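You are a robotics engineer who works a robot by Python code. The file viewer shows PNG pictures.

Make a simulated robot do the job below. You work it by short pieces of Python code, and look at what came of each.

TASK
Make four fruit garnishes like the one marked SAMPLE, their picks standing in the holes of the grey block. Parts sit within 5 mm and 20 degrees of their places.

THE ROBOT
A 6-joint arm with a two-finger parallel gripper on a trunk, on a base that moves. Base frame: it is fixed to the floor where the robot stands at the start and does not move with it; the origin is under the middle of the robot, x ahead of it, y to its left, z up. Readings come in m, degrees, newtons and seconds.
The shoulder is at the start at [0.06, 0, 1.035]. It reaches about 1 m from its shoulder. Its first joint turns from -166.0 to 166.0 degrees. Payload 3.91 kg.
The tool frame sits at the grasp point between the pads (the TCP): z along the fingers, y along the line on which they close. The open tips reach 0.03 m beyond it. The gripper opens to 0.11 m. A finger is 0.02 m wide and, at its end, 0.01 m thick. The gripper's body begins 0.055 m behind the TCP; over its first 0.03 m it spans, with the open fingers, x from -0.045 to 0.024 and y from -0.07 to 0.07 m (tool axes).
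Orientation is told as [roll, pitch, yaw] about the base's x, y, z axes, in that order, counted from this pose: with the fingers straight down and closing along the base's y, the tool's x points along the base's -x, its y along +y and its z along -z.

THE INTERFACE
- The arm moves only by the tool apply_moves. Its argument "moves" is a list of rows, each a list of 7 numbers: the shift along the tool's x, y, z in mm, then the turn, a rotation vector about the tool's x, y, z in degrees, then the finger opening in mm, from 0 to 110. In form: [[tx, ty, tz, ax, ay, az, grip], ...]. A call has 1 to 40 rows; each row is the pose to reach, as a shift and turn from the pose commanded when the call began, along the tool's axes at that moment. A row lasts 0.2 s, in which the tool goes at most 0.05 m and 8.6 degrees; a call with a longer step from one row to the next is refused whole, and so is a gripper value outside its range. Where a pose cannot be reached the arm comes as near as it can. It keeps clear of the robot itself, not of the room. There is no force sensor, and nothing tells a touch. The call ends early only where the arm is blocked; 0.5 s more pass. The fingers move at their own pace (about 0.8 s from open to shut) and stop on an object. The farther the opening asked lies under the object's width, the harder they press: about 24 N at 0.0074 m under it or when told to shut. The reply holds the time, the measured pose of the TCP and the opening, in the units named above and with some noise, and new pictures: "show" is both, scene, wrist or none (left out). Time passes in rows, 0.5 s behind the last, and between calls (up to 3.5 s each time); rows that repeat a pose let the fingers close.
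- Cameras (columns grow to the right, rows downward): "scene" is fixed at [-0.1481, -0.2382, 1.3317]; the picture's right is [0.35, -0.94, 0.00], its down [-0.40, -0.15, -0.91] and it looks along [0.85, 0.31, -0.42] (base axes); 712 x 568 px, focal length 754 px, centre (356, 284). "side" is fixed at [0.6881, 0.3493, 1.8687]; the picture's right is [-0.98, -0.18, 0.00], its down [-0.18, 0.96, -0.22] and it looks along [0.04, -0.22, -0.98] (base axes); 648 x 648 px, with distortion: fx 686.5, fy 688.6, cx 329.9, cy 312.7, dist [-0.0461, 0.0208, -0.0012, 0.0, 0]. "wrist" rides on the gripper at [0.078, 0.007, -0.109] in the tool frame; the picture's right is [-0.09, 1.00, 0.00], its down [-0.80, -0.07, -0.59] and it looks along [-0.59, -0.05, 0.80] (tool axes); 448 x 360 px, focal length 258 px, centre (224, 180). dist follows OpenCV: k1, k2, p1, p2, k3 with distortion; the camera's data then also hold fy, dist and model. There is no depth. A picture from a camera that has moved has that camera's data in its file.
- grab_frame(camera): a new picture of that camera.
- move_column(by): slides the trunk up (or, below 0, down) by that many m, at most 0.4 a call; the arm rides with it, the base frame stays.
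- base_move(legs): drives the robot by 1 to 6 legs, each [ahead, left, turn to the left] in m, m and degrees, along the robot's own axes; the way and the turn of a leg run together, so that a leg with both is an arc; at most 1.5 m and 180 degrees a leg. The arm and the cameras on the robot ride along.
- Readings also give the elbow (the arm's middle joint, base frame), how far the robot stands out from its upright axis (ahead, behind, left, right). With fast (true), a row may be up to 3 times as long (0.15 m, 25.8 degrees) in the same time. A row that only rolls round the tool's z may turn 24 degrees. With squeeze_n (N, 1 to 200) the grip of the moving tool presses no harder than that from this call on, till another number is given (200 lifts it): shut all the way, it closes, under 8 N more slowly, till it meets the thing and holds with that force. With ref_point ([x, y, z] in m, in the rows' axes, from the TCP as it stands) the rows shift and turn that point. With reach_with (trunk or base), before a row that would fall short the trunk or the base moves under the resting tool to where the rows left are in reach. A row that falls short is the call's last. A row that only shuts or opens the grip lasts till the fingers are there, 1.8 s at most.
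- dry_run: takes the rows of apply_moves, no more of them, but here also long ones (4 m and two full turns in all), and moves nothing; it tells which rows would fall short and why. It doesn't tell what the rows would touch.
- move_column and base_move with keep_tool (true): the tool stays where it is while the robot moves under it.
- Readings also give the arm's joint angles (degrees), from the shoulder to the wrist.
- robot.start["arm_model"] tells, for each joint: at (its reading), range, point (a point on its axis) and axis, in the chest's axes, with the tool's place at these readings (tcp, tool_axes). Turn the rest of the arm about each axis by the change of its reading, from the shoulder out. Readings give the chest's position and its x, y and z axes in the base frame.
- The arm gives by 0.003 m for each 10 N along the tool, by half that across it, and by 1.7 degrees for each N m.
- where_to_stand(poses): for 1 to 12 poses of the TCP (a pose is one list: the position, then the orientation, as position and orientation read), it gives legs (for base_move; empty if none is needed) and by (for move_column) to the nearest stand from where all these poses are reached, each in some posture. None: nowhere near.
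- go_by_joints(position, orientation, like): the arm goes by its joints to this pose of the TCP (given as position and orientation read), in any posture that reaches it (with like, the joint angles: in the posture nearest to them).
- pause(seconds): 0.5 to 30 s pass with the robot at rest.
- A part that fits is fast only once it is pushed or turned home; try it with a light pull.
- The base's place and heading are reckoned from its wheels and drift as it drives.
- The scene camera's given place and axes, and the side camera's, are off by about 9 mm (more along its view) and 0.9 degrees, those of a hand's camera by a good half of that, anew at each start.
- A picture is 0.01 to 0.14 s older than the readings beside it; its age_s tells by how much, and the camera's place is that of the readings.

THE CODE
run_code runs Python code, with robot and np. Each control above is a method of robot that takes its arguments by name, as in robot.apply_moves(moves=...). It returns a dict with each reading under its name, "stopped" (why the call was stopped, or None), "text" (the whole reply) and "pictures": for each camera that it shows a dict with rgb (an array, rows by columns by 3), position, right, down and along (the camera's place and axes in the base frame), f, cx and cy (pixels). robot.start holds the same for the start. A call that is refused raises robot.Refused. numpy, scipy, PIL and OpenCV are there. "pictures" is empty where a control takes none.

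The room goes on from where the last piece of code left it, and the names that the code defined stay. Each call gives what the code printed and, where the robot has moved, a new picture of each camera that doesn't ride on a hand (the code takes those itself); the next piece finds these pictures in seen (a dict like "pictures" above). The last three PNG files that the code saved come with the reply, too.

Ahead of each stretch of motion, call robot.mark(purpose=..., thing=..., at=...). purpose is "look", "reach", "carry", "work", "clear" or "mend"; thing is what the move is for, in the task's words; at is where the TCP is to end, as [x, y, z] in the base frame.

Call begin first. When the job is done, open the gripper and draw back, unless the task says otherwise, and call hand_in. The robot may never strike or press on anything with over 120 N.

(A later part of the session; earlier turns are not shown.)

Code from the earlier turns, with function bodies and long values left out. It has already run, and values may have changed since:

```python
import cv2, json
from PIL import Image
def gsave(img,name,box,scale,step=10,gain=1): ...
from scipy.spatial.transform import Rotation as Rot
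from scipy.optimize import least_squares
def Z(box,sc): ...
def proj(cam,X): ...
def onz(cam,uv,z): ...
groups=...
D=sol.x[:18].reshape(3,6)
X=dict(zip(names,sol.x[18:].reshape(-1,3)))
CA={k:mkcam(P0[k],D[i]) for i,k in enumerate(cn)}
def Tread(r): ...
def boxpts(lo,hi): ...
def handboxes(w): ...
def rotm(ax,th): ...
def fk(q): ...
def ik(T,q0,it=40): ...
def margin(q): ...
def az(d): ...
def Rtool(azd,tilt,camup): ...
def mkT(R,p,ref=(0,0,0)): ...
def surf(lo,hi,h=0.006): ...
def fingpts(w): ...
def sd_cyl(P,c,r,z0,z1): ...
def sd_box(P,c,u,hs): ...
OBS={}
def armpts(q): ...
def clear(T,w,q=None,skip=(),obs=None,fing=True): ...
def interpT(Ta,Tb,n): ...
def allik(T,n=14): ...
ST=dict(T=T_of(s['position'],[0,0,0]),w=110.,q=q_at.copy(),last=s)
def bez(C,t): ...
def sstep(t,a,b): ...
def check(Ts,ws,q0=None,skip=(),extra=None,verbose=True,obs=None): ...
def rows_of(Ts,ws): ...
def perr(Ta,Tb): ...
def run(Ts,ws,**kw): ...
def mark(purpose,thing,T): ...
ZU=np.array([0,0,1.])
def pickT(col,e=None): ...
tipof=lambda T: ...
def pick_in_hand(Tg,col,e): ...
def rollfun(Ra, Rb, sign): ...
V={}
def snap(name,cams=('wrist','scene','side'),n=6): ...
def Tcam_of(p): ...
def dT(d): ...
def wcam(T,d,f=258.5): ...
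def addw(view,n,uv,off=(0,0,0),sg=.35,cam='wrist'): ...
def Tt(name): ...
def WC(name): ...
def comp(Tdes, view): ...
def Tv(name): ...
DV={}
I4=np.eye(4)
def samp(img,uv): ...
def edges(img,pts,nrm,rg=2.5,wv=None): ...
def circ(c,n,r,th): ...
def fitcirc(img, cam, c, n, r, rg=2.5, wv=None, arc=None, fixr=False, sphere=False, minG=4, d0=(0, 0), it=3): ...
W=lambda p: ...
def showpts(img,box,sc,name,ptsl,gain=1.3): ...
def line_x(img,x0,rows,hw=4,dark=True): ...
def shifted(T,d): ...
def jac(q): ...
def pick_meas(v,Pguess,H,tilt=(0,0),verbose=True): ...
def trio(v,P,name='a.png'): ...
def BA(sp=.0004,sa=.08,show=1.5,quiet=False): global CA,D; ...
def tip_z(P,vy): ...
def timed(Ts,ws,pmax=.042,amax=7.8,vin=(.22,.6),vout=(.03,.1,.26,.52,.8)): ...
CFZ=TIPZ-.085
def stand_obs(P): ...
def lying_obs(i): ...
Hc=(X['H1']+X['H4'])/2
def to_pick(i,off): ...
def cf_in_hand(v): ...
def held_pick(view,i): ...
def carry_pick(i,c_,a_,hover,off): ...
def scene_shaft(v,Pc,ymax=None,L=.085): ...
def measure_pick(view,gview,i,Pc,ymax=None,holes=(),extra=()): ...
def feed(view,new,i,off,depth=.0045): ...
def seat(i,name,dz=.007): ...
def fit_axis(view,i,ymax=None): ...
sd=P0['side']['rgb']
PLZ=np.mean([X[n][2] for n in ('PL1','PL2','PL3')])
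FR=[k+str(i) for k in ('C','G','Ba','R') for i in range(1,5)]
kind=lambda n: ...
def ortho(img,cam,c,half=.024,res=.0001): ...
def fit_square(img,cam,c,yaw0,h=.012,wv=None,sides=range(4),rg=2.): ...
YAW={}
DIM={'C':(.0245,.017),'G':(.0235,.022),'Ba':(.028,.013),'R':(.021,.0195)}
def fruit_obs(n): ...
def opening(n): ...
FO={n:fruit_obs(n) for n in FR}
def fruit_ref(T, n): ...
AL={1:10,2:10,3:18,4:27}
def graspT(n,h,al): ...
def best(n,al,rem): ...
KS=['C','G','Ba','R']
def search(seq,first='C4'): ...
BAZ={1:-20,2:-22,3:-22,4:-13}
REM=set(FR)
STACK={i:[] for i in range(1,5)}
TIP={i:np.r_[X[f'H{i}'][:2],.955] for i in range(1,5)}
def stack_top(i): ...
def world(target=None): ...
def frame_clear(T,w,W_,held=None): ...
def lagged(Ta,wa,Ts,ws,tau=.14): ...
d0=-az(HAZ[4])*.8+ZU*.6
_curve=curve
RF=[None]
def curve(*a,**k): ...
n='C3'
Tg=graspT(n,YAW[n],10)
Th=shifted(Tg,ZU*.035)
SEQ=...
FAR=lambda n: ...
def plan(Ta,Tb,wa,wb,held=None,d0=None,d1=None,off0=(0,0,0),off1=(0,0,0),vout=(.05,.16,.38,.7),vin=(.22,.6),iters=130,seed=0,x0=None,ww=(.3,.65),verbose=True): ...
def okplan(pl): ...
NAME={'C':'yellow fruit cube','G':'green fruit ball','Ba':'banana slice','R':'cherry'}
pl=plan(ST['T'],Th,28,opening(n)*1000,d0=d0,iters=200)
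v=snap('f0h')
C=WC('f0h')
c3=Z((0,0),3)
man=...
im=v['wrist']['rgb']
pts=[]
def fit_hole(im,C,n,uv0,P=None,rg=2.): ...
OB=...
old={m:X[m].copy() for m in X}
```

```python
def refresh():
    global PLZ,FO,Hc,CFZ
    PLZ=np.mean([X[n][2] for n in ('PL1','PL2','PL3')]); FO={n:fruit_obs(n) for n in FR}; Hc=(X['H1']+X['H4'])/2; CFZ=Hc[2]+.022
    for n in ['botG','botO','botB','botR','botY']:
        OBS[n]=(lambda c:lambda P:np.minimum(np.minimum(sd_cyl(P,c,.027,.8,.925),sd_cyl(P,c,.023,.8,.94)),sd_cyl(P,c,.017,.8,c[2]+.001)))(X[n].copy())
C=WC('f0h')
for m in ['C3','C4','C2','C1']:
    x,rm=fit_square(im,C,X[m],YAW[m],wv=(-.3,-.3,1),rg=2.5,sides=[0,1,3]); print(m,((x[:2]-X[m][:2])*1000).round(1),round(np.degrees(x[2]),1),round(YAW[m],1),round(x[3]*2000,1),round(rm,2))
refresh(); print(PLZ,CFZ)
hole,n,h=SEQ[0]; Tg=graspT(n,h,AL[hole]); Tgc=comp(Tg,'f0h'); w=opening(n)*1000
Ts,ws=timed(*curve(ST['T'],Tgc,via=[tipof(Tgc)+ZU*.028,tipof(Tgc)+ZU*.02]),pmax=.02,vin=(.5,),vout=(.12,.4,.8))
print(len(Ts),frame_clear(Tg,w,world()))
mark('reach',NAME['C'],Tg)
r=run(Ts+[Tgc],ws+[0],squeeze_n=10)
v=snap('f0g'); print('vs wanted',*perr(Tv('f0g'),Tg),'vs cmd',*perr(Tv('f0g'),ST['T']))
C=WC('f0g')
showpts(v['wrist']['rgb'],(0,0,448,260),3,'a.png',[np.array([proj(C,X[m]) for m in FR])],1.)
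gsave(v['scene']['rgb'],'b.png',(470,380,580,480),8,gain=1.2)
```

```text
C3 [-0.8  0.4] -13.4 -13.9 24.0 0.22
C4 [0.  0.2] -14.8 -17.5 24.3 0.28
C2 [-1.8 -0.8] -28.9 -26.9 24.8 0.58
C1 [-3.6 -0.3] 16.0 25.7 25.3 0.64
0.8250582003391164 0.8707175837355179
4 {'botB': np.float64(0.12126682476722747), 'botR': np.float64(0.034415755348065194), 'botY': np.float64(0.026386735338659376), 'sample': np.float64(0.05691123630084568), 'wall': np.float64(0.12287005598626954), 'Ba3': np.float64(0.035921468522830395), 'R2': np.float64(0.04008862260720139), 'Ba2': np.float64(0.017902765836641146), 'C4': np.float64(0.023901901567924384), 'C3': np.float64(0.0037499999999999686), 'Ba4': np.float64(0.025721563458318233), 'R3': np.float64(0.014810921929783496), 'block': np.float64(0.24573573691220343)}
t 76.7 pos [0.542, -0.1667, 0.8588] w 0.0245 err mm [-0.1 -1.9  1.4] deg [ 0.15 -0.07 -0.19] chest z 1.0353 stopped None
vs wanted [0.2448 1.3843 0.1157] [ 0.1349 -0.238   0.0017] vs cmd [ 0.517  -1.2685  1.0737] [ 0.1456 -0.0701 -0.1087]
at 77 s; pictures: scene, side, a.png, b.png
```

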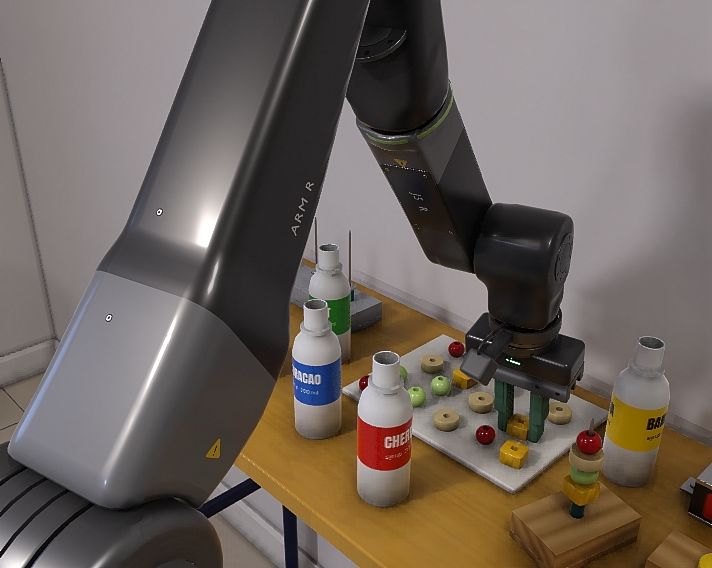

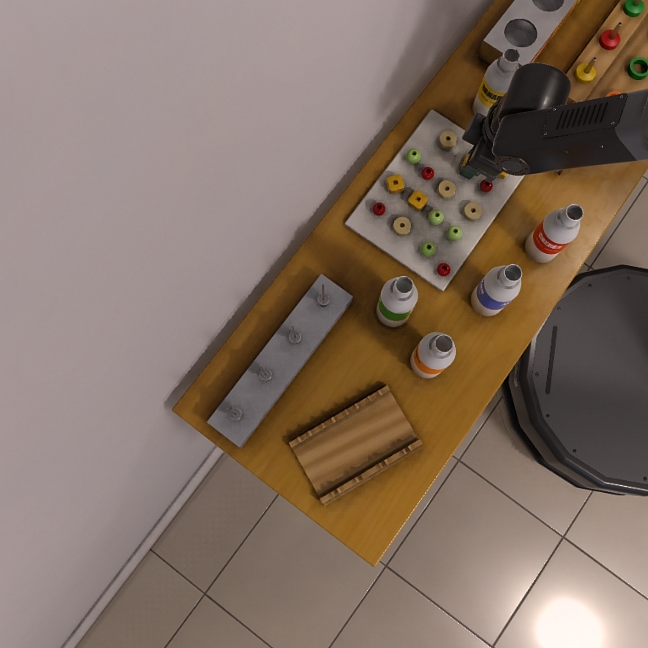

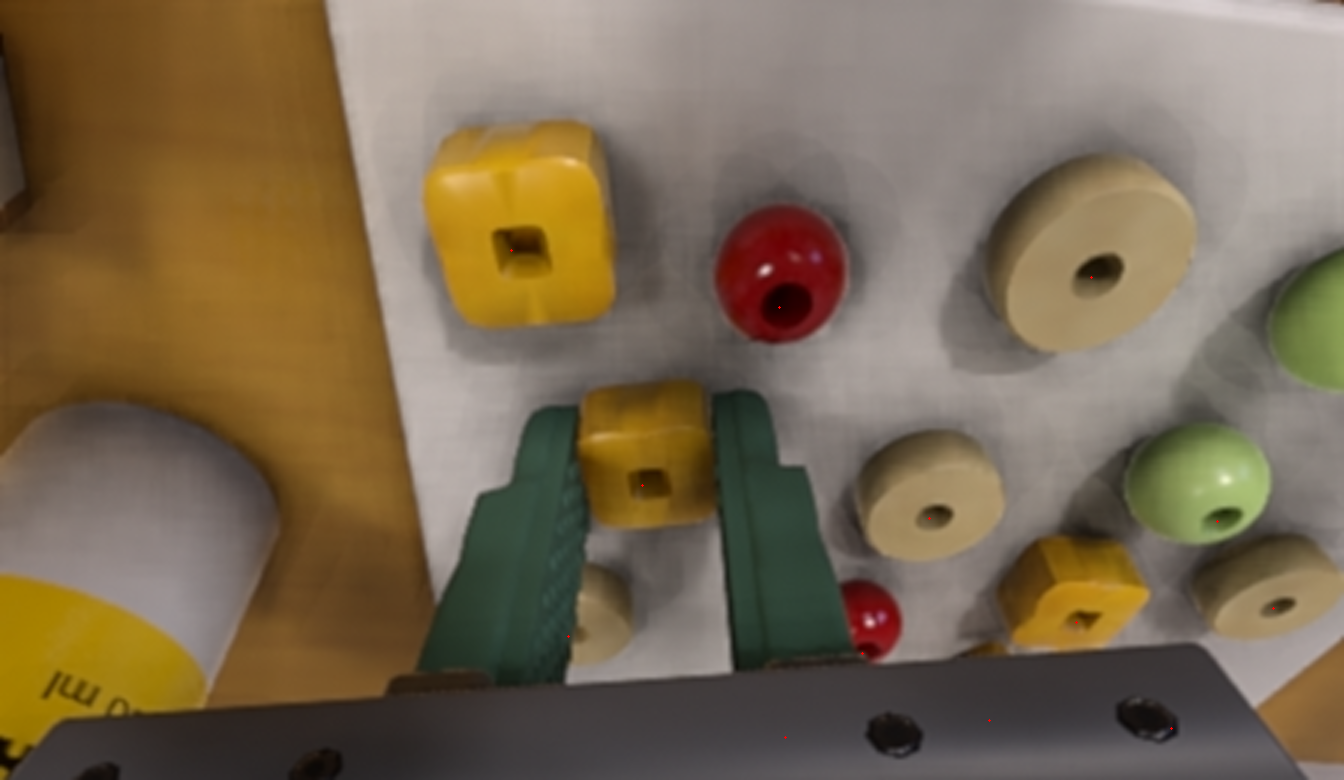

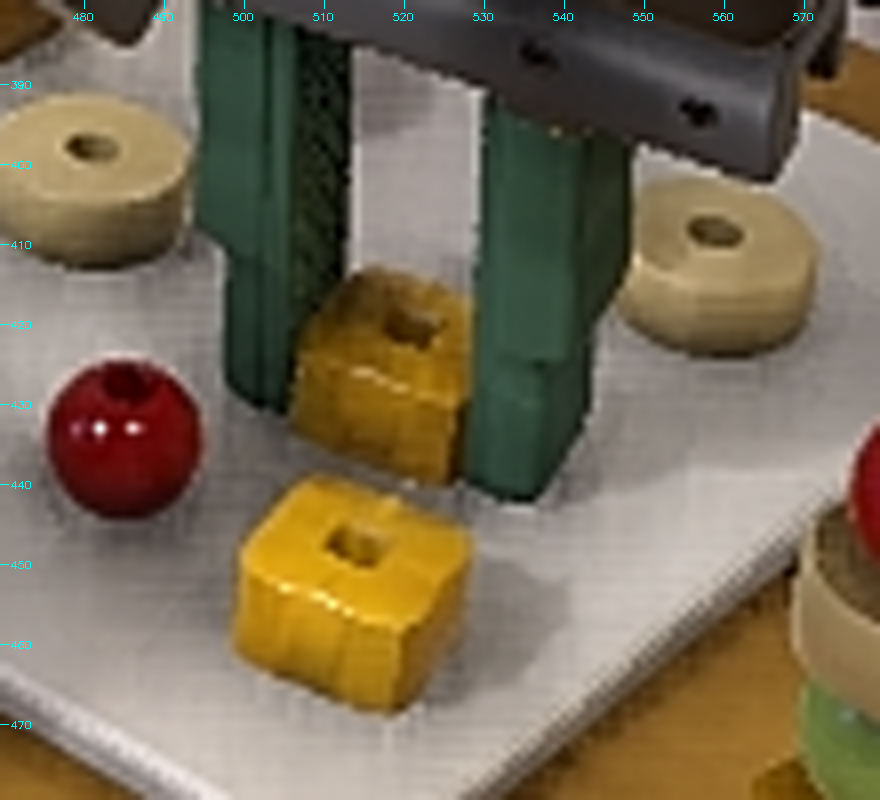

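```python
def occluded(uv,w):
    WT=wcam(I4,D[2])
    if uv[1]>238-(uv[0]/448)*26-9: return True
    for sg in (1,-1):
        P=boxpts((-.011,w/2-.001,-.055),(.011,w/2+.015,.031))*[1,sg,1]; hull=cv2.convexHull(proj(WT,P).astype(np.float32))
        if cv2.pointPolygonTest(hull,(float(uv[0]),float(uv[1])),True)>-7: return True
    return False
def add_view(view,skip=()):
    v=V[view]; C=WC(view); im=v['wrist']['rgb']; got=[]
    for m in REM:
        if m in skip: continue
        uv=proj(C,X[m])
        if not(10<uv[0]<438 and 10<uv[1]) or ((X[m]-C['t'])@C['R'])[2]<.05 or occluded(uv,v['w']): continue
        f=fit_hole(im,C,m,uv,rg=3.5)
        if f is None: continue
        f=fit_hole(im,C,m,f['uv'],rg=1.5)
        if f is not None and f['n']>45 and f['rms']<(.45 if kind(m)=='C' else .22) and .0031<f['r']<.0043:
            addw(view,m,f['uv'],sg=.3 if kind(m)!='C' else .5); got.append((m,(f['uv']-uv).round(1).tolist()))
    print('landmarks',got); return got
def pose_only(view,sp=.0006,sa=.1):
    ob=[o for o in OB if o[0]=='wrist' and o[1]==view and o[2]!='TOOL']; T0_=Tv(view)
    if not ob: return
    P=np.array([X[o[2]]+o[3] for o in ob]); uv=np.array([o[4] for o in ob]); sg=np.array([o[5] for o in ob])
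    so=least_squares(lambda d:np.r_[((proj(wcam(T0_@dT(d),D[2]),P)-uv)/sg[:,None]).ravel(),d[:3]/sp,d[3:]/np.radians(sa)],np.zeros(6),x_scale=.001,loss='soft_l1',f_scale=2)
    DV[view]=so.x; print('pose fix mm',(so.x[:3]*1000).round(2),'rms',np.sqrt(np.mean((so.fun[:-6].reshape(-1,2)*sg[:,None])**2)).round(2))
def in_hand(view,n):
    v=V[view]; T=Tt(view); C=WC(view); Pt=(np.linalg.inv(T)@np.r_[X[n],1])[:3]; Pt[1]=0; Pw=T[:3,:3]@Pt+T[:3,3]
    f=fit_hole(v['wrist']['rgb'],C,n,proj(C,Pw),Pw,rg=3); f=fit_hole(v['wrist']['rgb'],C,n,f['uv'],Pw,rg=1.5)
    Pw2=onz(C,f['uv'],X[n][2]); top=(np.linalg.inv(T)@np.r_[Pw2,1])[:3]; up=T[:3,:3].T@ZU
    print('hole in hand',top,'expected',Pt,'moved on plate mm',((Pw2-X[n])*1000).round(1),'fit',f['uv'].round(1),round(f['r']*2000,1),round(f['rms'],2))
    return dict(n=n,top=top,up=up,bot=top-up*DIM[kind(n)][1],uv=f['uv'],pts=f['pts'])
add_view('f0g',skip=['C3']); BA(quiet=True); refresh()
print('fit vs cmd',*perr(Tt('f0g'),ST['T']),*perr(Tt('f0h'),V['f0h']['Tc']))
HF=in_hand('f0g','C3')
def side_tips(v,name):
    ims=[]
    for i in range(1,5):
        P=np.r_[X[f'H{i}'][:2],.9555]; u=proj(CA['side'],P); u0=proj(CA['side'],np.r_[P[:2],CFZ]); c=((u+u0)/2).astype(int)
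        ims.append(showpts(v['side']['rgb'],(c[0]-14,c[1]-16,c[0]+14,c[1]+16),14,None,[u,u0],1.7))
    Image.fromarray(np.hstack(ims)).save(name)
side_tips(v,'a.png')
for i in (1,2):
    pf,yt=scene_shaft(v,np.r_[X[f'H{i}'][:2],CFZ],265 if i==1 else 242); print(i,np.polyval(pf,yt),yt,proj(CA['scene'],np.r_[X[f'H{i}'][:2],.9555]),tip_z(X[f'H{i}'],yt))
```

```text
landmarks [('Ba3', [2.0, -0.2]), ('C2', [1.7, -0.8]), ('G2', [1.4, -0.3]), ('Ba1', [1.2, -0.4]), ('Ba2', [1.6, -0.3]), ('C4', [3.6, 0.7]), ('R3', [2.5, -0.3])]
cost 86.3 n 262
[[-2.89 -3.62  1.98 -0.82 -0.24 -0.34]
 [ 3.65 -1.97 10.08  0.13  0.14 -0.04]
 [ 4.25 -1.61  3.64 -0.47 -0.04  0.31]]
fit vs cmd [ 0.1952 -1.8529  1.3406] [ 0.1598 -0.0827 -0.1184] [ 0.4942 -2.1866  0.8124] [ 0.0094  0.1715 -0.1032]
hole in hand [-0.0015 -0.0001  0.017 ] expected [-0.0016  0.      0.017 ] moved on plate mm [-0.1  0.3  0. ] fit [216.7 161.4] 8.0 0.26
1 350.03752079112417 229.599664413929 [349.713  229.3083] 0.9550772234298651
2 315.62380552830064 206.59531059265137 [315.8701 215.764 ] 0.9691935115113961
at 77 s; pictures: a.png
```

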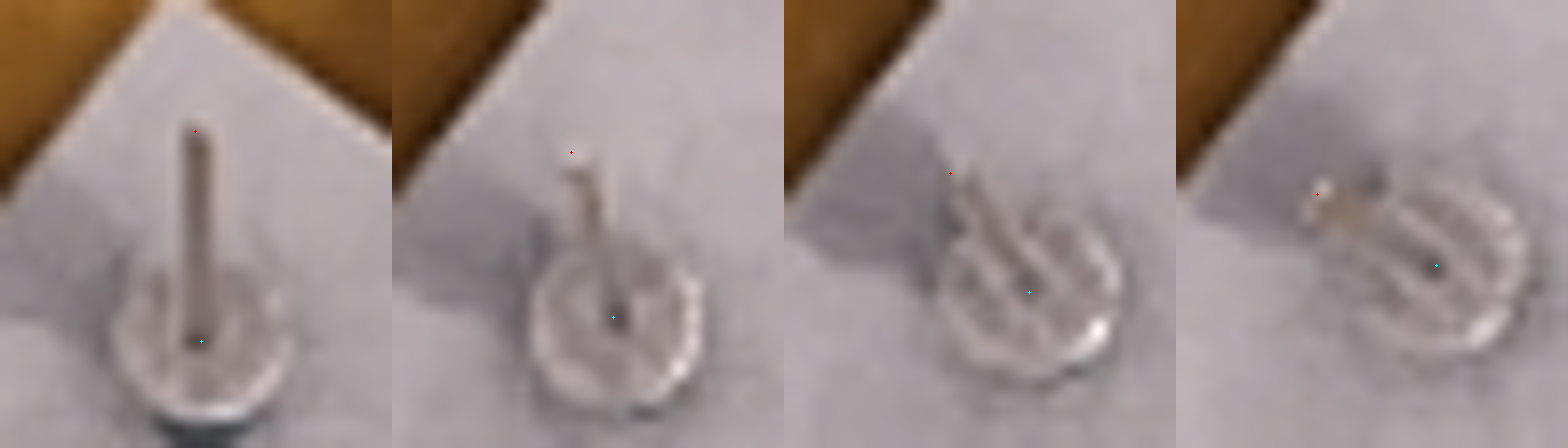

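```python
def held_pts(HF):
    w,h=DIM[kind(HF['n'])]; up=HF['up']; th=np.linspace(0,2*np.pi,16,endpoint=False); k=kind(HF['n'])
    if k in 'GR': return np.vstack([circ(HF['bot']+up*(h/2+w/2*np.sin(a)),up,w/2*np.cos(a),th) for a in (-1.2,-.7,0,.7)])
    if k=='Ba': return np.vstack([circ(HF['bot']+up*z,up,r_,th) for z in (0,h) for r_ in (w/2,w/4)])
    ey=np.array([0,1.,0]); ex=np.cross(ey,up); return np.array([HF['bot']+up*z+ex*a*w/2+ey*b*w/2 for z in (0,h) for a in np.linspace(-.95,.95,5) for b in np.linspace(-.95,.95,5)])
def place_R(hole,HF):
    R=Rtool(BAZ[hole],AL[hole],False); return Rot.align_vectors([ZU],[R@HF['up']])[0].as_matrix()@R
OFFB={1:np.array([.0003,-.0014,.0008]),2:np.array([.0002,-.0013,.0008]),3:np.array([0,-.0012,.001]),4:np.array([-.0002,-.001,.001])}
OFFP=np.array([.0003,-.0019,.0011])
TIPZ=.9555
def carry(k,gap=.02):
    hole,n,h=SEQ[k]; REM.discard(n); TIP[hole][2]=TIPZ
    Tb=mkT(place_R(hole,HF),TIP[hole]+ZU*gap-OFFB[hole],HF['bot']); w=ST['last']['width']*1000
    pl=plan(ST['T'],Tb,w,w,held=held_pts(HF),off0=OFFP,off1=OFFB[hole],vout=(.04,.14,.35,.68)); okplan(pl)
    mark('carry',NAME[kind(n)],mkT(Tb[:3,:3],np.r_[TIP[hole][:2],stack_top(hole)+(.010 if kind(n)=='C' else .003)],HF['bot']))
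    r=run(pl['Ts'],[0]*len(pl['Ts']))
    v=snap(f'f{k}a'); print('vs cmd',*perr(Tv(f'f{k}a'),ST['T']))
    return v
for i in range(1,5): TIP[i]=np.r_[X[f'H{i}'][:2],TIPZ]
v=carry(0)
C=WC('f0a'); T=Tt('f0a')
showpts(v['wrist']['rgb'],(0,0,448,260),3,'a.png',[np.array([proj(C,TIP[i]) for i in range(1,5)]),np.array([proj(C,np.r_[TIP[i][:2],CFZ]) for i in range(1,5)]),HF['uv']],1.1)
showpts(v['wrist']['rgb'],(180,60,260,190),8,'b.png',[proj(C,TIP[1]),proj(C,np.r_[TIP[1][:2],CFZ]),HF['uv']],1.3)
gsave(v['scene']['rgb'],'c.png',(300,150,400,300),7,gain=1.3)
```

```text
rows 14 pen 0.00 {} {'pick1': 19.5, 'botY': 27.7, 'botR': 32.1} arm (30.0, 'botY', 0) jm 47 sv 0.074 dq 6 top z 0.999
t 80.4 pos [0.7329, 0.1076, 1.009] w 0.0245 err mm [-0.1 -0.9  0.8] deg [ 0.06  0.2  -0.16] chest z 1.035 stopped None
vs cmd [ 0.0299 -0.4333  0.5847] [ 0.0624  0.2449 -0.1295]
at 80 s; pictures: scene, side, a.png, b.png, c.png
```

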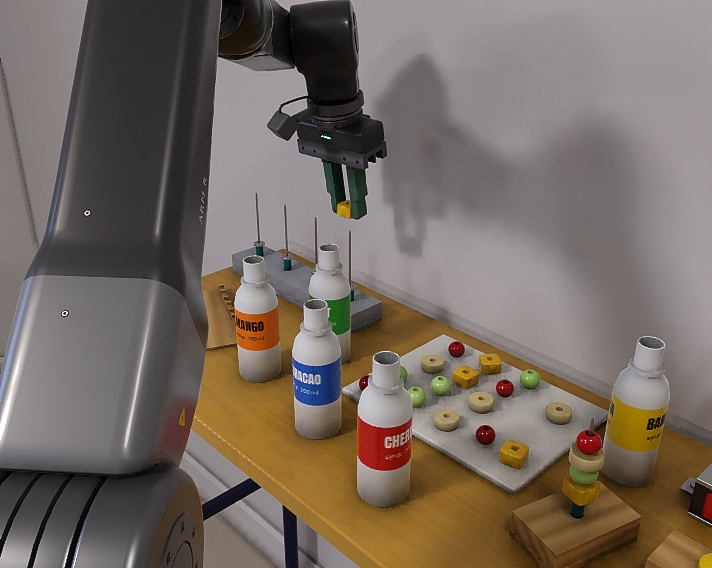

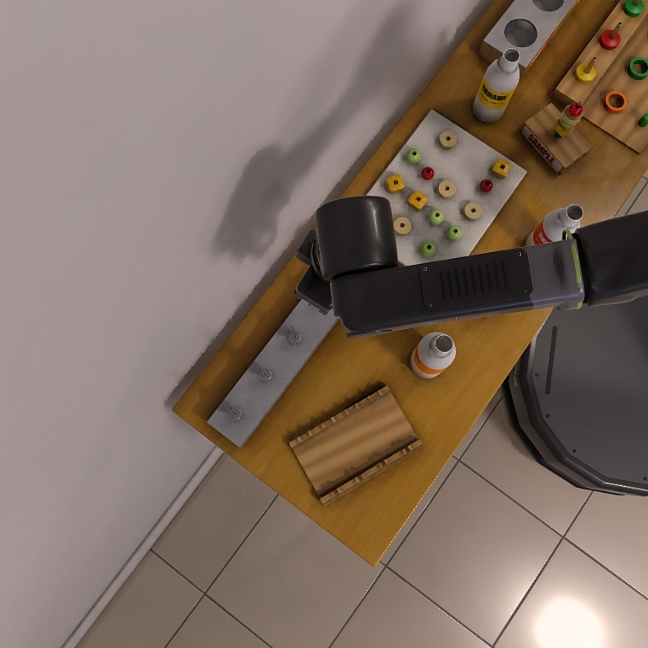

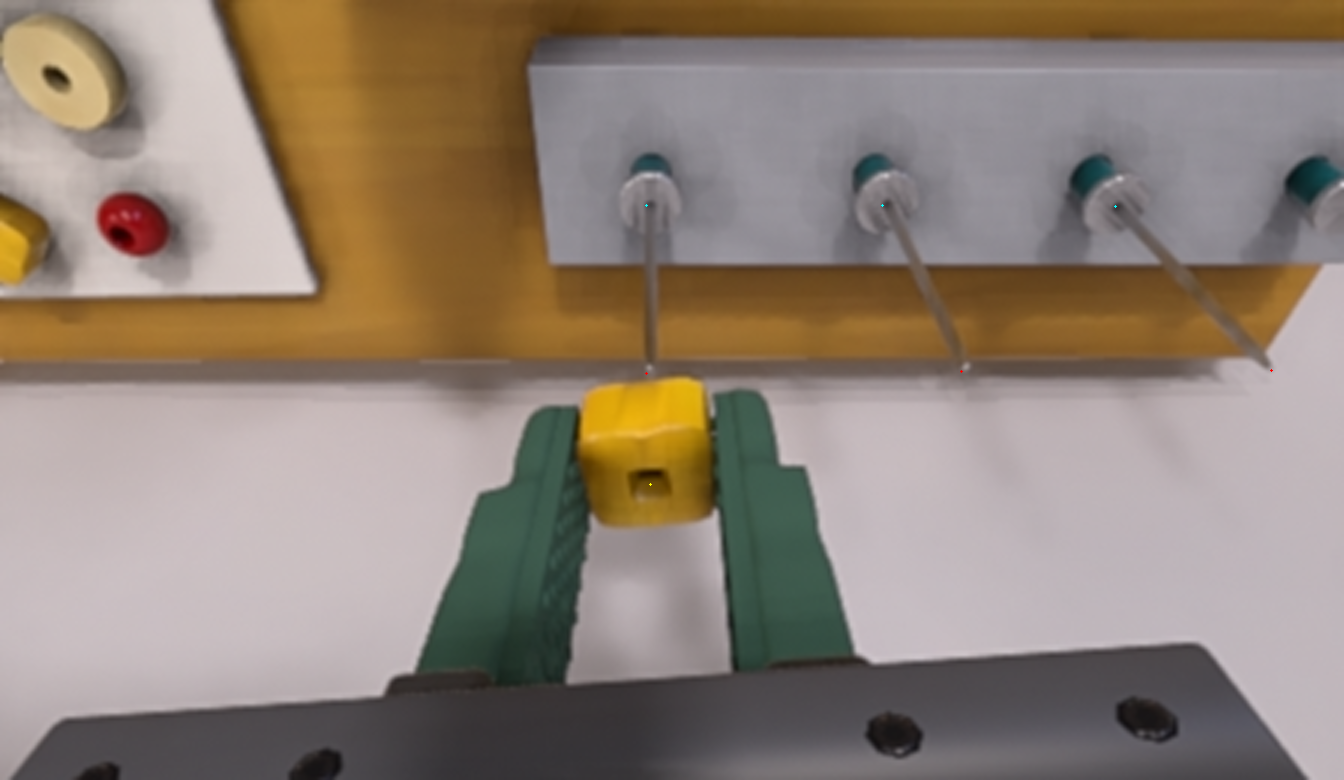

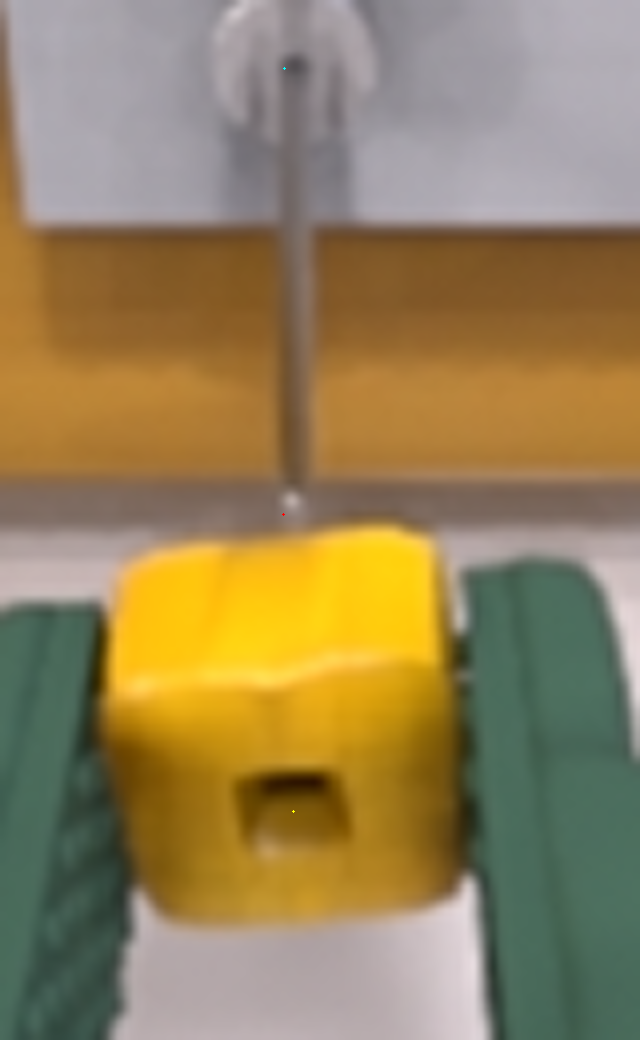

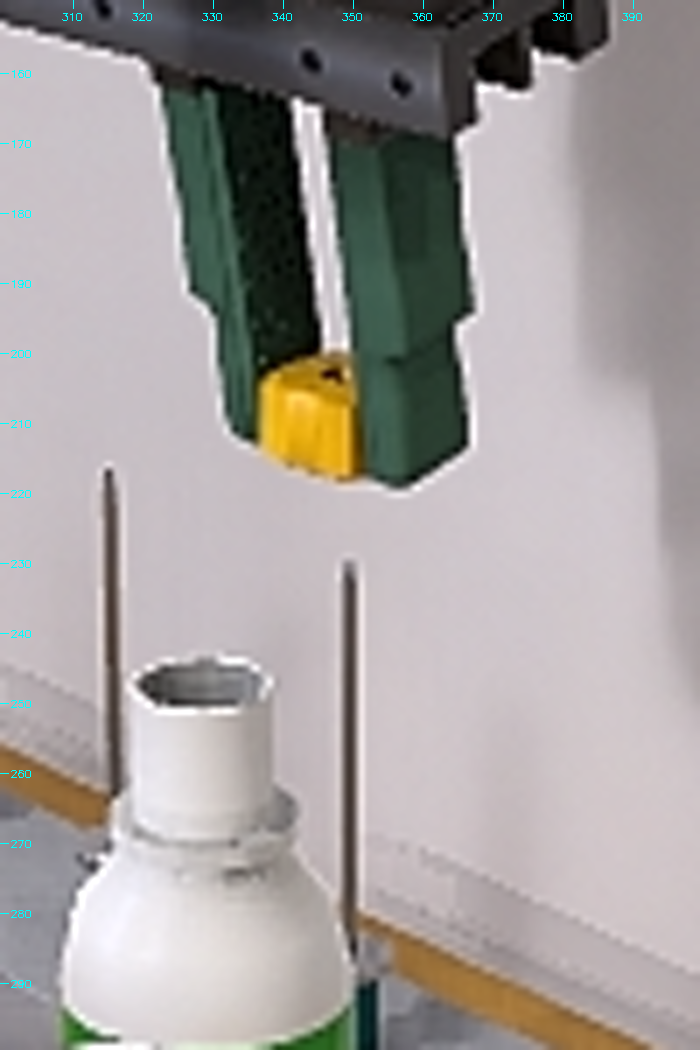

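```python
def align(view,hole,tipuv):
    C=WC(view); T=Tt(view); tip=onz(C,tipuv,TIPZ); bot=T[:3,:3]@HF['bot']+T[:3,3]
    print('tip - hole axis mm',((tip-X[f'H{hole}'])[:2]*1000).round(1),'tip - fruit mm',((tip-bot)*1000).round(1)); return tip,bot
add_view('f0a'); pose_only('f0a')
tip,bot=align('f0a',1,(216.5,123.5))
Tb=ST['T'].copy(); dxy=np.r_[(tip-bot)[:2],0]*.8; gap=bot[2]-tip[2]
zs=[gap-.012,gap-.004,gap+.001,gap+.006,gap+.013,gap+.019,gap+.021]
r=run([shifted(Tb,dxy-ZU*z) for z in zs],[0]*len(zs))
v=snap('f0b'); print('vs cmd',*perr(Tv('f0b'),ST['T']))
A_=showpts(v['wrist']['rgb'],(180,100,260,190),9,None,[HF['uv']],1.3); B_=showpts(v['scene']['rgb'],(325,205,375,250),18,None,[],1.3)
Image.fromarray(np.hstack([A_,B_])).save('a.png')
```

```text
landmarks [('Ba1', [2.2, -0.1])]
pose fix mm [ 0.15 -0.88 -0.53] rms 0.12
tip - hole axis mm [-0.6 -0.1] tip - fruit mm [  0.4  -0.3 -20.3]
t 82.1 pos [0.7335, 0.1071, 0.9668] w 0.0245 err mm [ 0.2 -1.2 -0.1] deg [ 0.06  0.2  -0.16] chest z 1.035 stopped None
vs cmd [ 0.3982 -1.3054  0.1859] [ 0.0541  0.2206 -0.122 ]
at 82 s; pictures: scene, side, a.png
```

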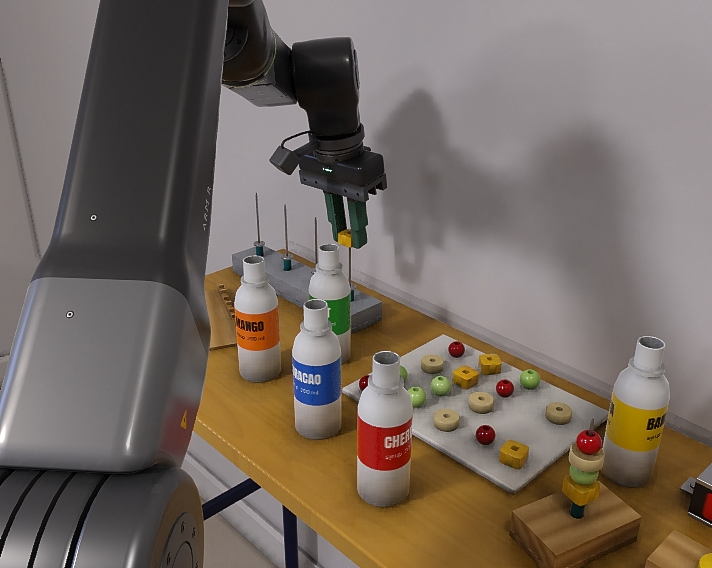

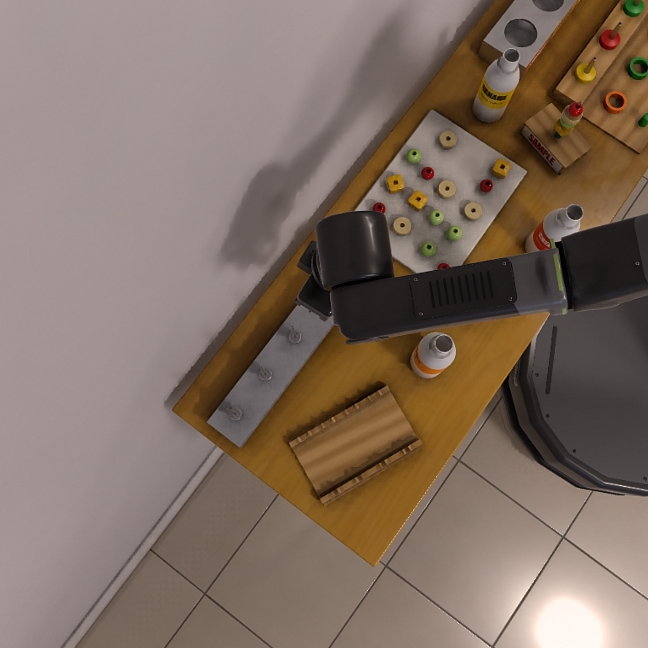

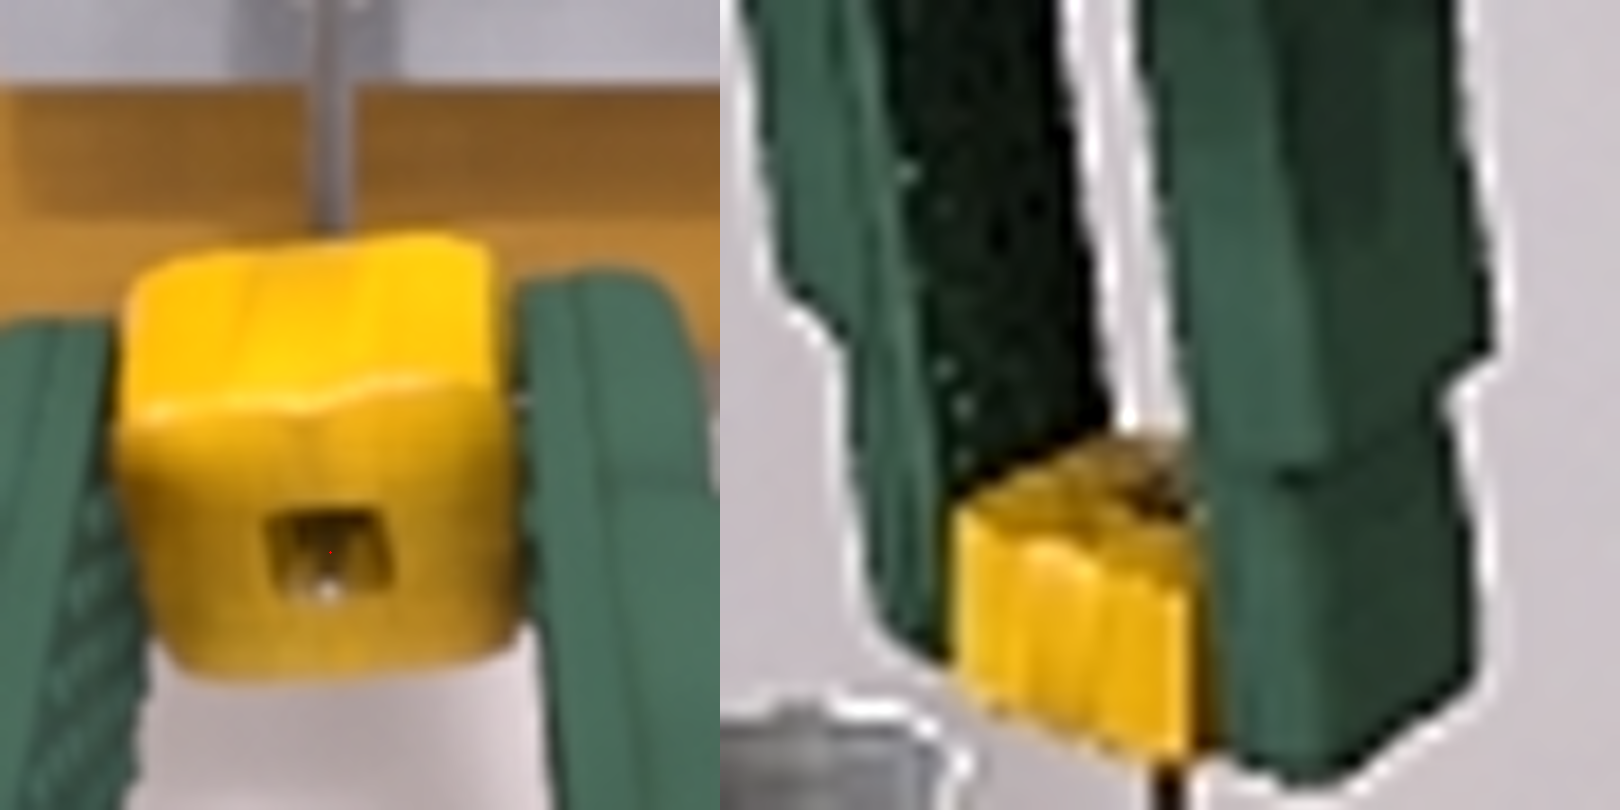

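```python
Tb=ST['T'].copy(); zs=[.012,.032,.047,.053]
r=run([shifted(Tb,-ZU*z) for z in zs]+[shifted(Tb,-ZU*zs[-1])],[0]*len(zs)+[33])
STACK[1].append('C3')
v=snap('f0c')
def look(v,hole,name='a.png'):
    u=proj(CA['scene'],np.r_[X[f'H{hole}'][:2],.9]).astype(int)
    A_=showpts(v['wrist']['rgb'],(150,70,290,235),5,None,[],1.3); B_=showpts(v['scene']['rgb'],(u[0]-40,u[1]-55,u[0]+40,u[1]+48),8,None,[],1.3)
    Image.fromarray(np.hstack([A_[:824],B_[:824]])).save(name)
look(v,1)
def reach_plan(k,iters=130):
    hole,n,h=SEQ[k]; Tg=graspT(n,h,AL[hole]); Tb=shifted(Tg,-OFFP); ph=SEQ[k-1][0]
    d0=-ST['T'][:3,2]*.0+ZU*.95-az(BAZ[ph])*.3
    pl=plan(ST['T'],Tb,ST['w'],opening(n)*1000,d0=d0,off0=OFFB[ph],off1=OFFP,iters=iters); return pl,Tg
pl,Tg=reach_plan(1)
```

```text
t 83.6 pos [0.7339, 0.1048, 0.914] w 0.0337 err mm [ 0.6 -3.5  0.1] deg [ 0.12  0.07 -0.15] chest z 1.035 stopped None
rows 14 pen 0.00 {} {'G2': 3.3, 'pick1': 4.3, 'Ba2': 11.9, 'C2': 12.3, 'pick2': 21.8, 'botR': 24.1} arm (23.7, 'botR', 13) jm 53 sv 0.074 dq 6 top z 0.979
at 84 s; pictures: scene, side, a.png
```

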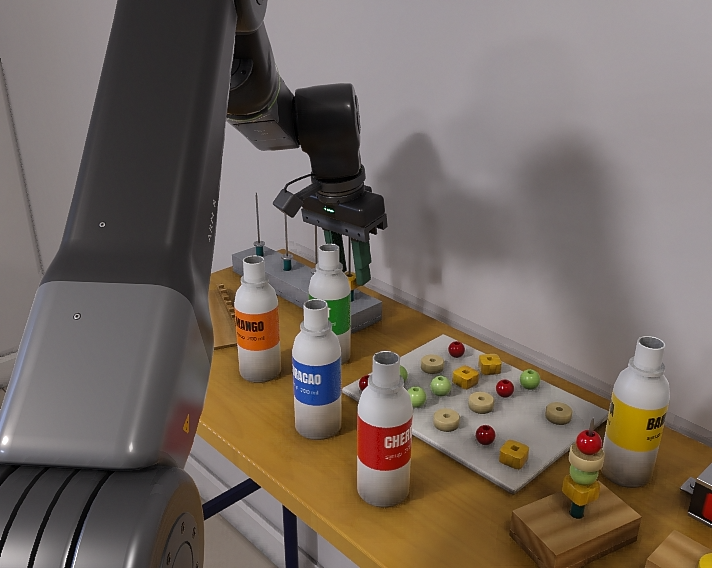

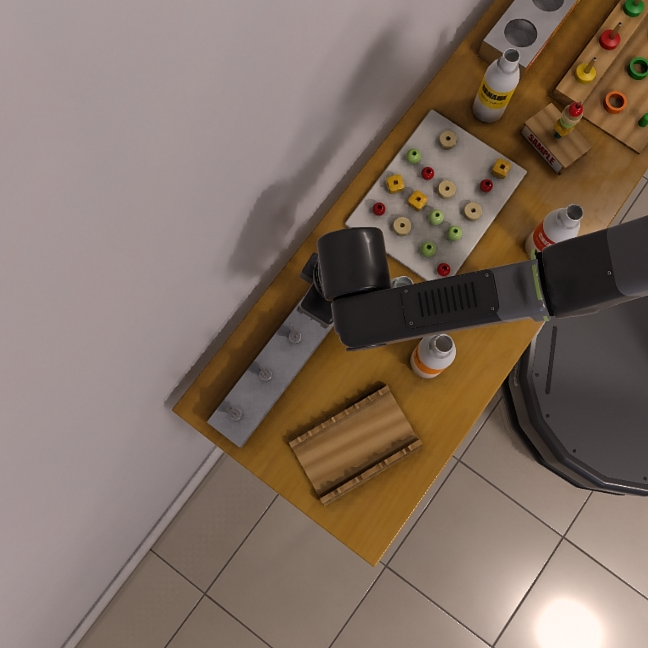

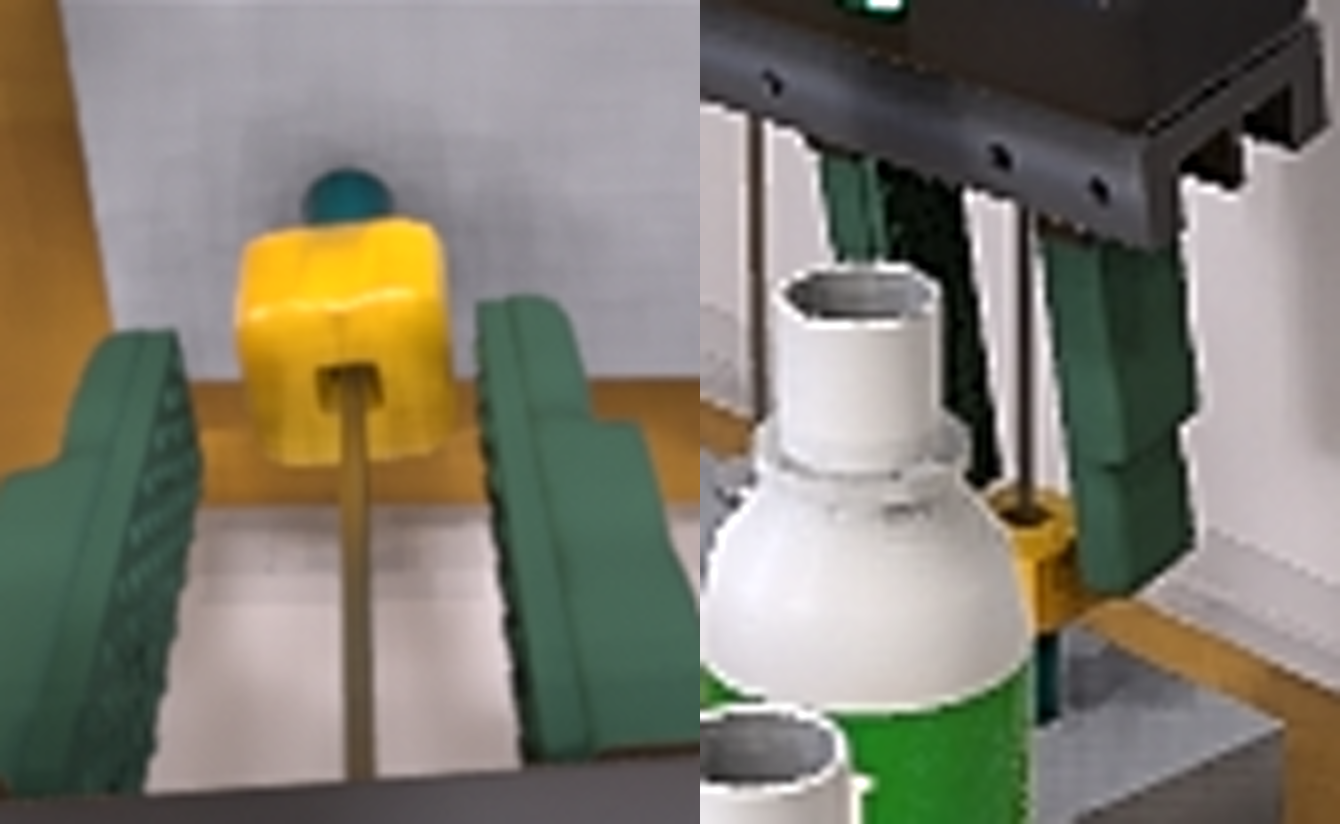

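```python
def reach(k,pl,Tg,sq=10):
    global HF
    hole,n,h=SEQ[k]; okplan(pl); mark('reach',NAME[kind(n)],Tg)
    r=run(pl['Ts']+[pl['Ts'][-1]],pl['ws']+[0],squeeze_n=sq)
    vn=f'f{k}g'; v=snap(vn); add_view(vn,skip=[n]); pose_only(vn)
    print('vs wanted',*[x.round(1) for x in perr(Tt(vn),Tg)],'vs cmd',perr(Tt(vn),ST['T'])[0].round(1))
    HF=in_hand(vn,n); C=WC(vn)
    return showpts(v['wrist']['rgb'],(130,80,310,220),5,None,[HF['pts'],np.array([proj(C,X[m]) for m in REM if m!=n] or [[0,0]])],1.2)
A_=reach(1,pl,Tg); Image.fromarray(A_).save('a.png')
```

```text
t 87.4 pos [0.5842, -0.0656, 0.8601] w 0.0223 err mm [-0.  -1.6  2.7] deg [0.12 0.07 0.22] chest z 1.0349 stopped None
landmarks [('Ba3', [2.7, 0.8]), ('R2', [1.7, 0.0]), ('R4', [0.9, 0.5]), ('Ba2', [2.4, 0.4]), ('G3', [3.0, 2.2]), ('Ba4', [2.5, 0.2]), ('G4', [1.9, 0.4])]
pose fix mm [ 0.64 -1.03 -0.49] rms 0.5
vs wanted [-1.2 -0.7  0.8] [0.1 0.1 0.2] vs cmd [-0.9 -2.6  1.9]
hole in hand [-0.0032 -0.0001  0.0125] expected [-0.0032  0.      0.0125] moved on plate mm [-0.2 -1.   0. ] fit [216.8 168.5] 7.5 0.15
at 87 s; pictures: scene, side, a.png
```

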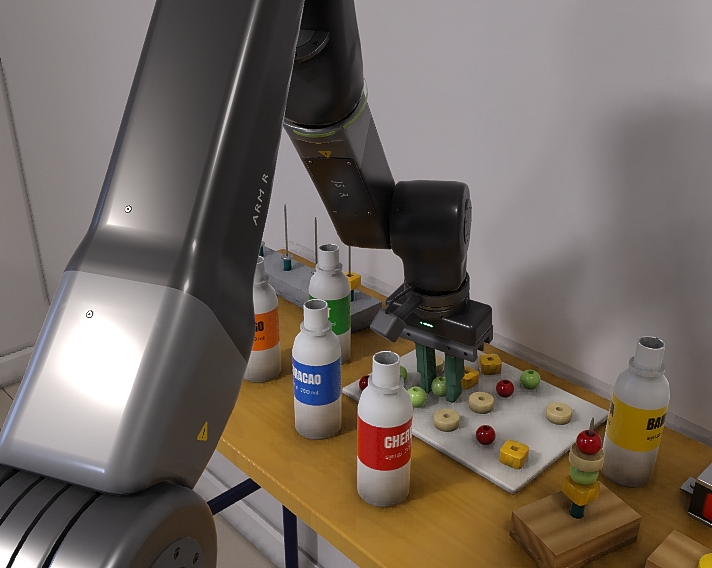

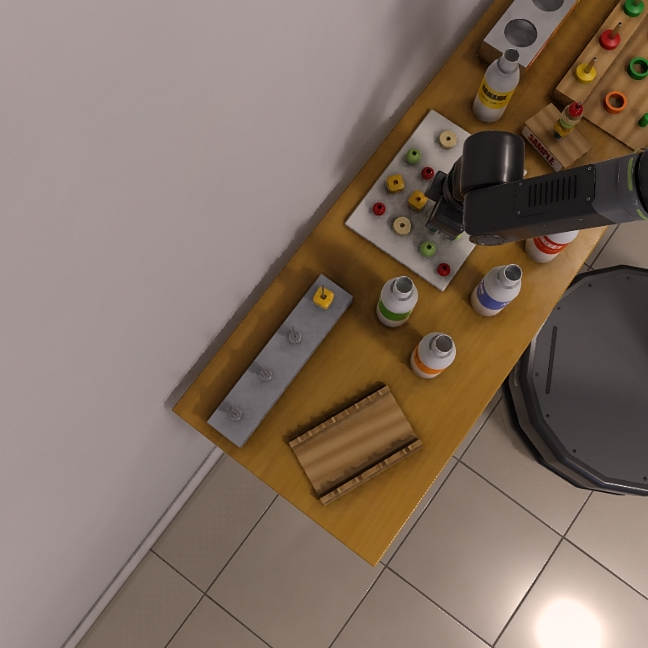

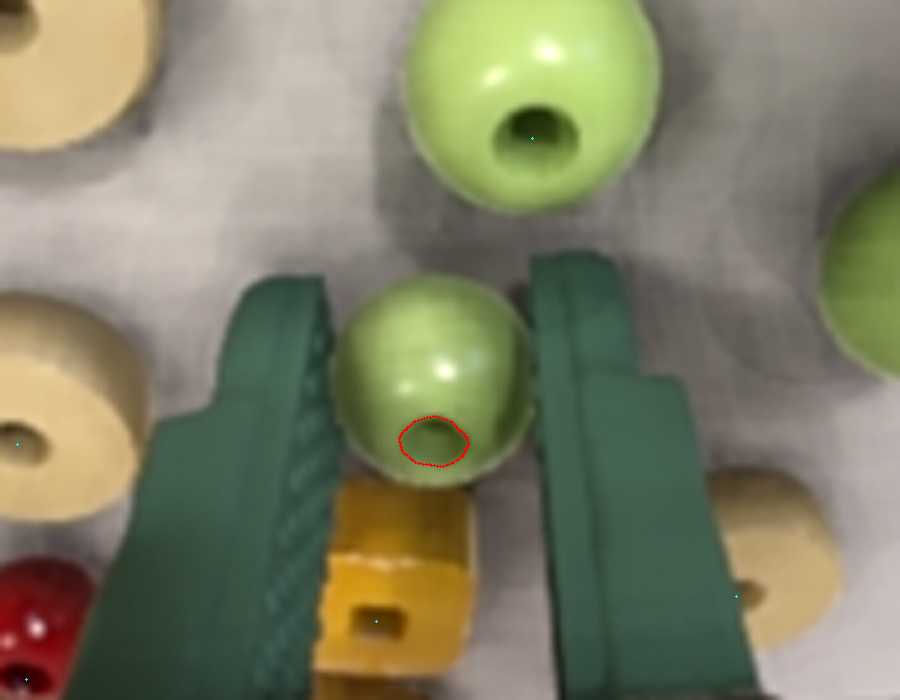

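```python
OFFP=np.array([-.0001,-.0023,.0014])
def auto_gap(HF):
    WT=wcam(I4,D[2]); w,h=DIM[kind(HF['n'])]
    if kind(HF['n']) in 'GR':
        c=HF['bot']+HF['up']*h/2; vv=c-WT['t']; vv/=np.linalg.norm(vv); vmin=proj(WT,circ(c,vv,w/2,np.linspace(0,6.3,60)))[:,1].min()
    else: vmin=proj(WT,held_pts(HF))[:,1].min()
    for g in np.arange(.010,.03,.001):
        if proj(WT,HF['bot']-HF['up']*g)[1]<vmin-4.5: break
    return g
def hover_view(k):
    hole,n,h=SEQ[k]; vn=f'f{k}a'; v=V[vn]; im=v['wrist']['rgb']; add_view(vn); pose_only(vn); C=WC(vn); T=Tt(vn); WT=wcam(I4,D[2])
    Pw=T[:3,:3]@HF['top']+T[:3,3]; f=fit_hole(im,C,n,HF['uv'],Pw,rg=2.5); print('hole moved in hand px',None if f is None else (f['uv']-HF['uv']).round(1),'w',v['w'])
    u=proj(C,TIP[hole]); print('tip predicted',u.round(1),'scene pred',proj(CA['scene'],TIP[hole]).round(1))
    try:
        pf,yt=scene_shaft(v,np.r_[X[f'H{hole}'][:2],CFZ],proj(CA['scene'],np.r_[X[f'H{hole}'][:2],max(stack_top(hole)+.004,.915)])[1]); print('scene tip',round(np.polyval(pf,yt),2),round(yt,2)); v['stip']=(np.polyval(pf,yt),yt)
    except Exception as ex: print('scene tip not found'); v['stip']=None
    x0=int(u[0])-20; y0=int(u[1])-25; print('zoom origin',x0,y0,'scale 14')
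    B_=showpts(im,(x0,y0,x0+40,y0+50),14,None,[u],1.3); v['zo']=(x0,y0)
    A_=showpts(im,(160,50,280,190),5,None,[u]+([f['pts']] if f else []),1.2)
    us=proj(CA['scene'],TIP[hole]).astype(int); C_=showpts(v['scene']['rgb'],(us[0]-25,us[1]-35,us[0]+25,us[1]+65),7,None,[],1.3)
    return np.hstack([B_,A_,C_])
g=auto_gap(HF); print('gap',g)
v=carry(1,g); Image.fromarray(hover_view(1)).save('a.png')
```

```text
gap 0.013999999999999997
rows 12 pen 0.00 {} {'C2': 12.9, 'pick1': 13.7, 'botR': 24.9, 'botB': 32.4} arm (25.8, 'botR', 0) jm 47 sv 0.076 dq 6 top z 0.993
t 90.1 pos [0.732, 0.1074, 1.0021] w 0.0223 err mm [-0.2 -1.5 -0.4] deg [0.05 0.15 0.02] chest z 1.0343 stopped None
vs cmd [ 0.4779 -1.9714 -0.477 ] [0.0474 0.081  0.085 ]
landmarks [('Ba1', [2.6, 0.8])]
pose fix mm [ 0.57 -0.91 -0.53] rms 0.12
hole moved in hand px [-0.   0.1] w 0.0223
tip predicted [219.1 130.8] scene pred [349.7 229.3]
scene tip 349.52 229.57
zoom origin 199 105 scale 14
at 90 s; pictures: scene, side, a.png
```

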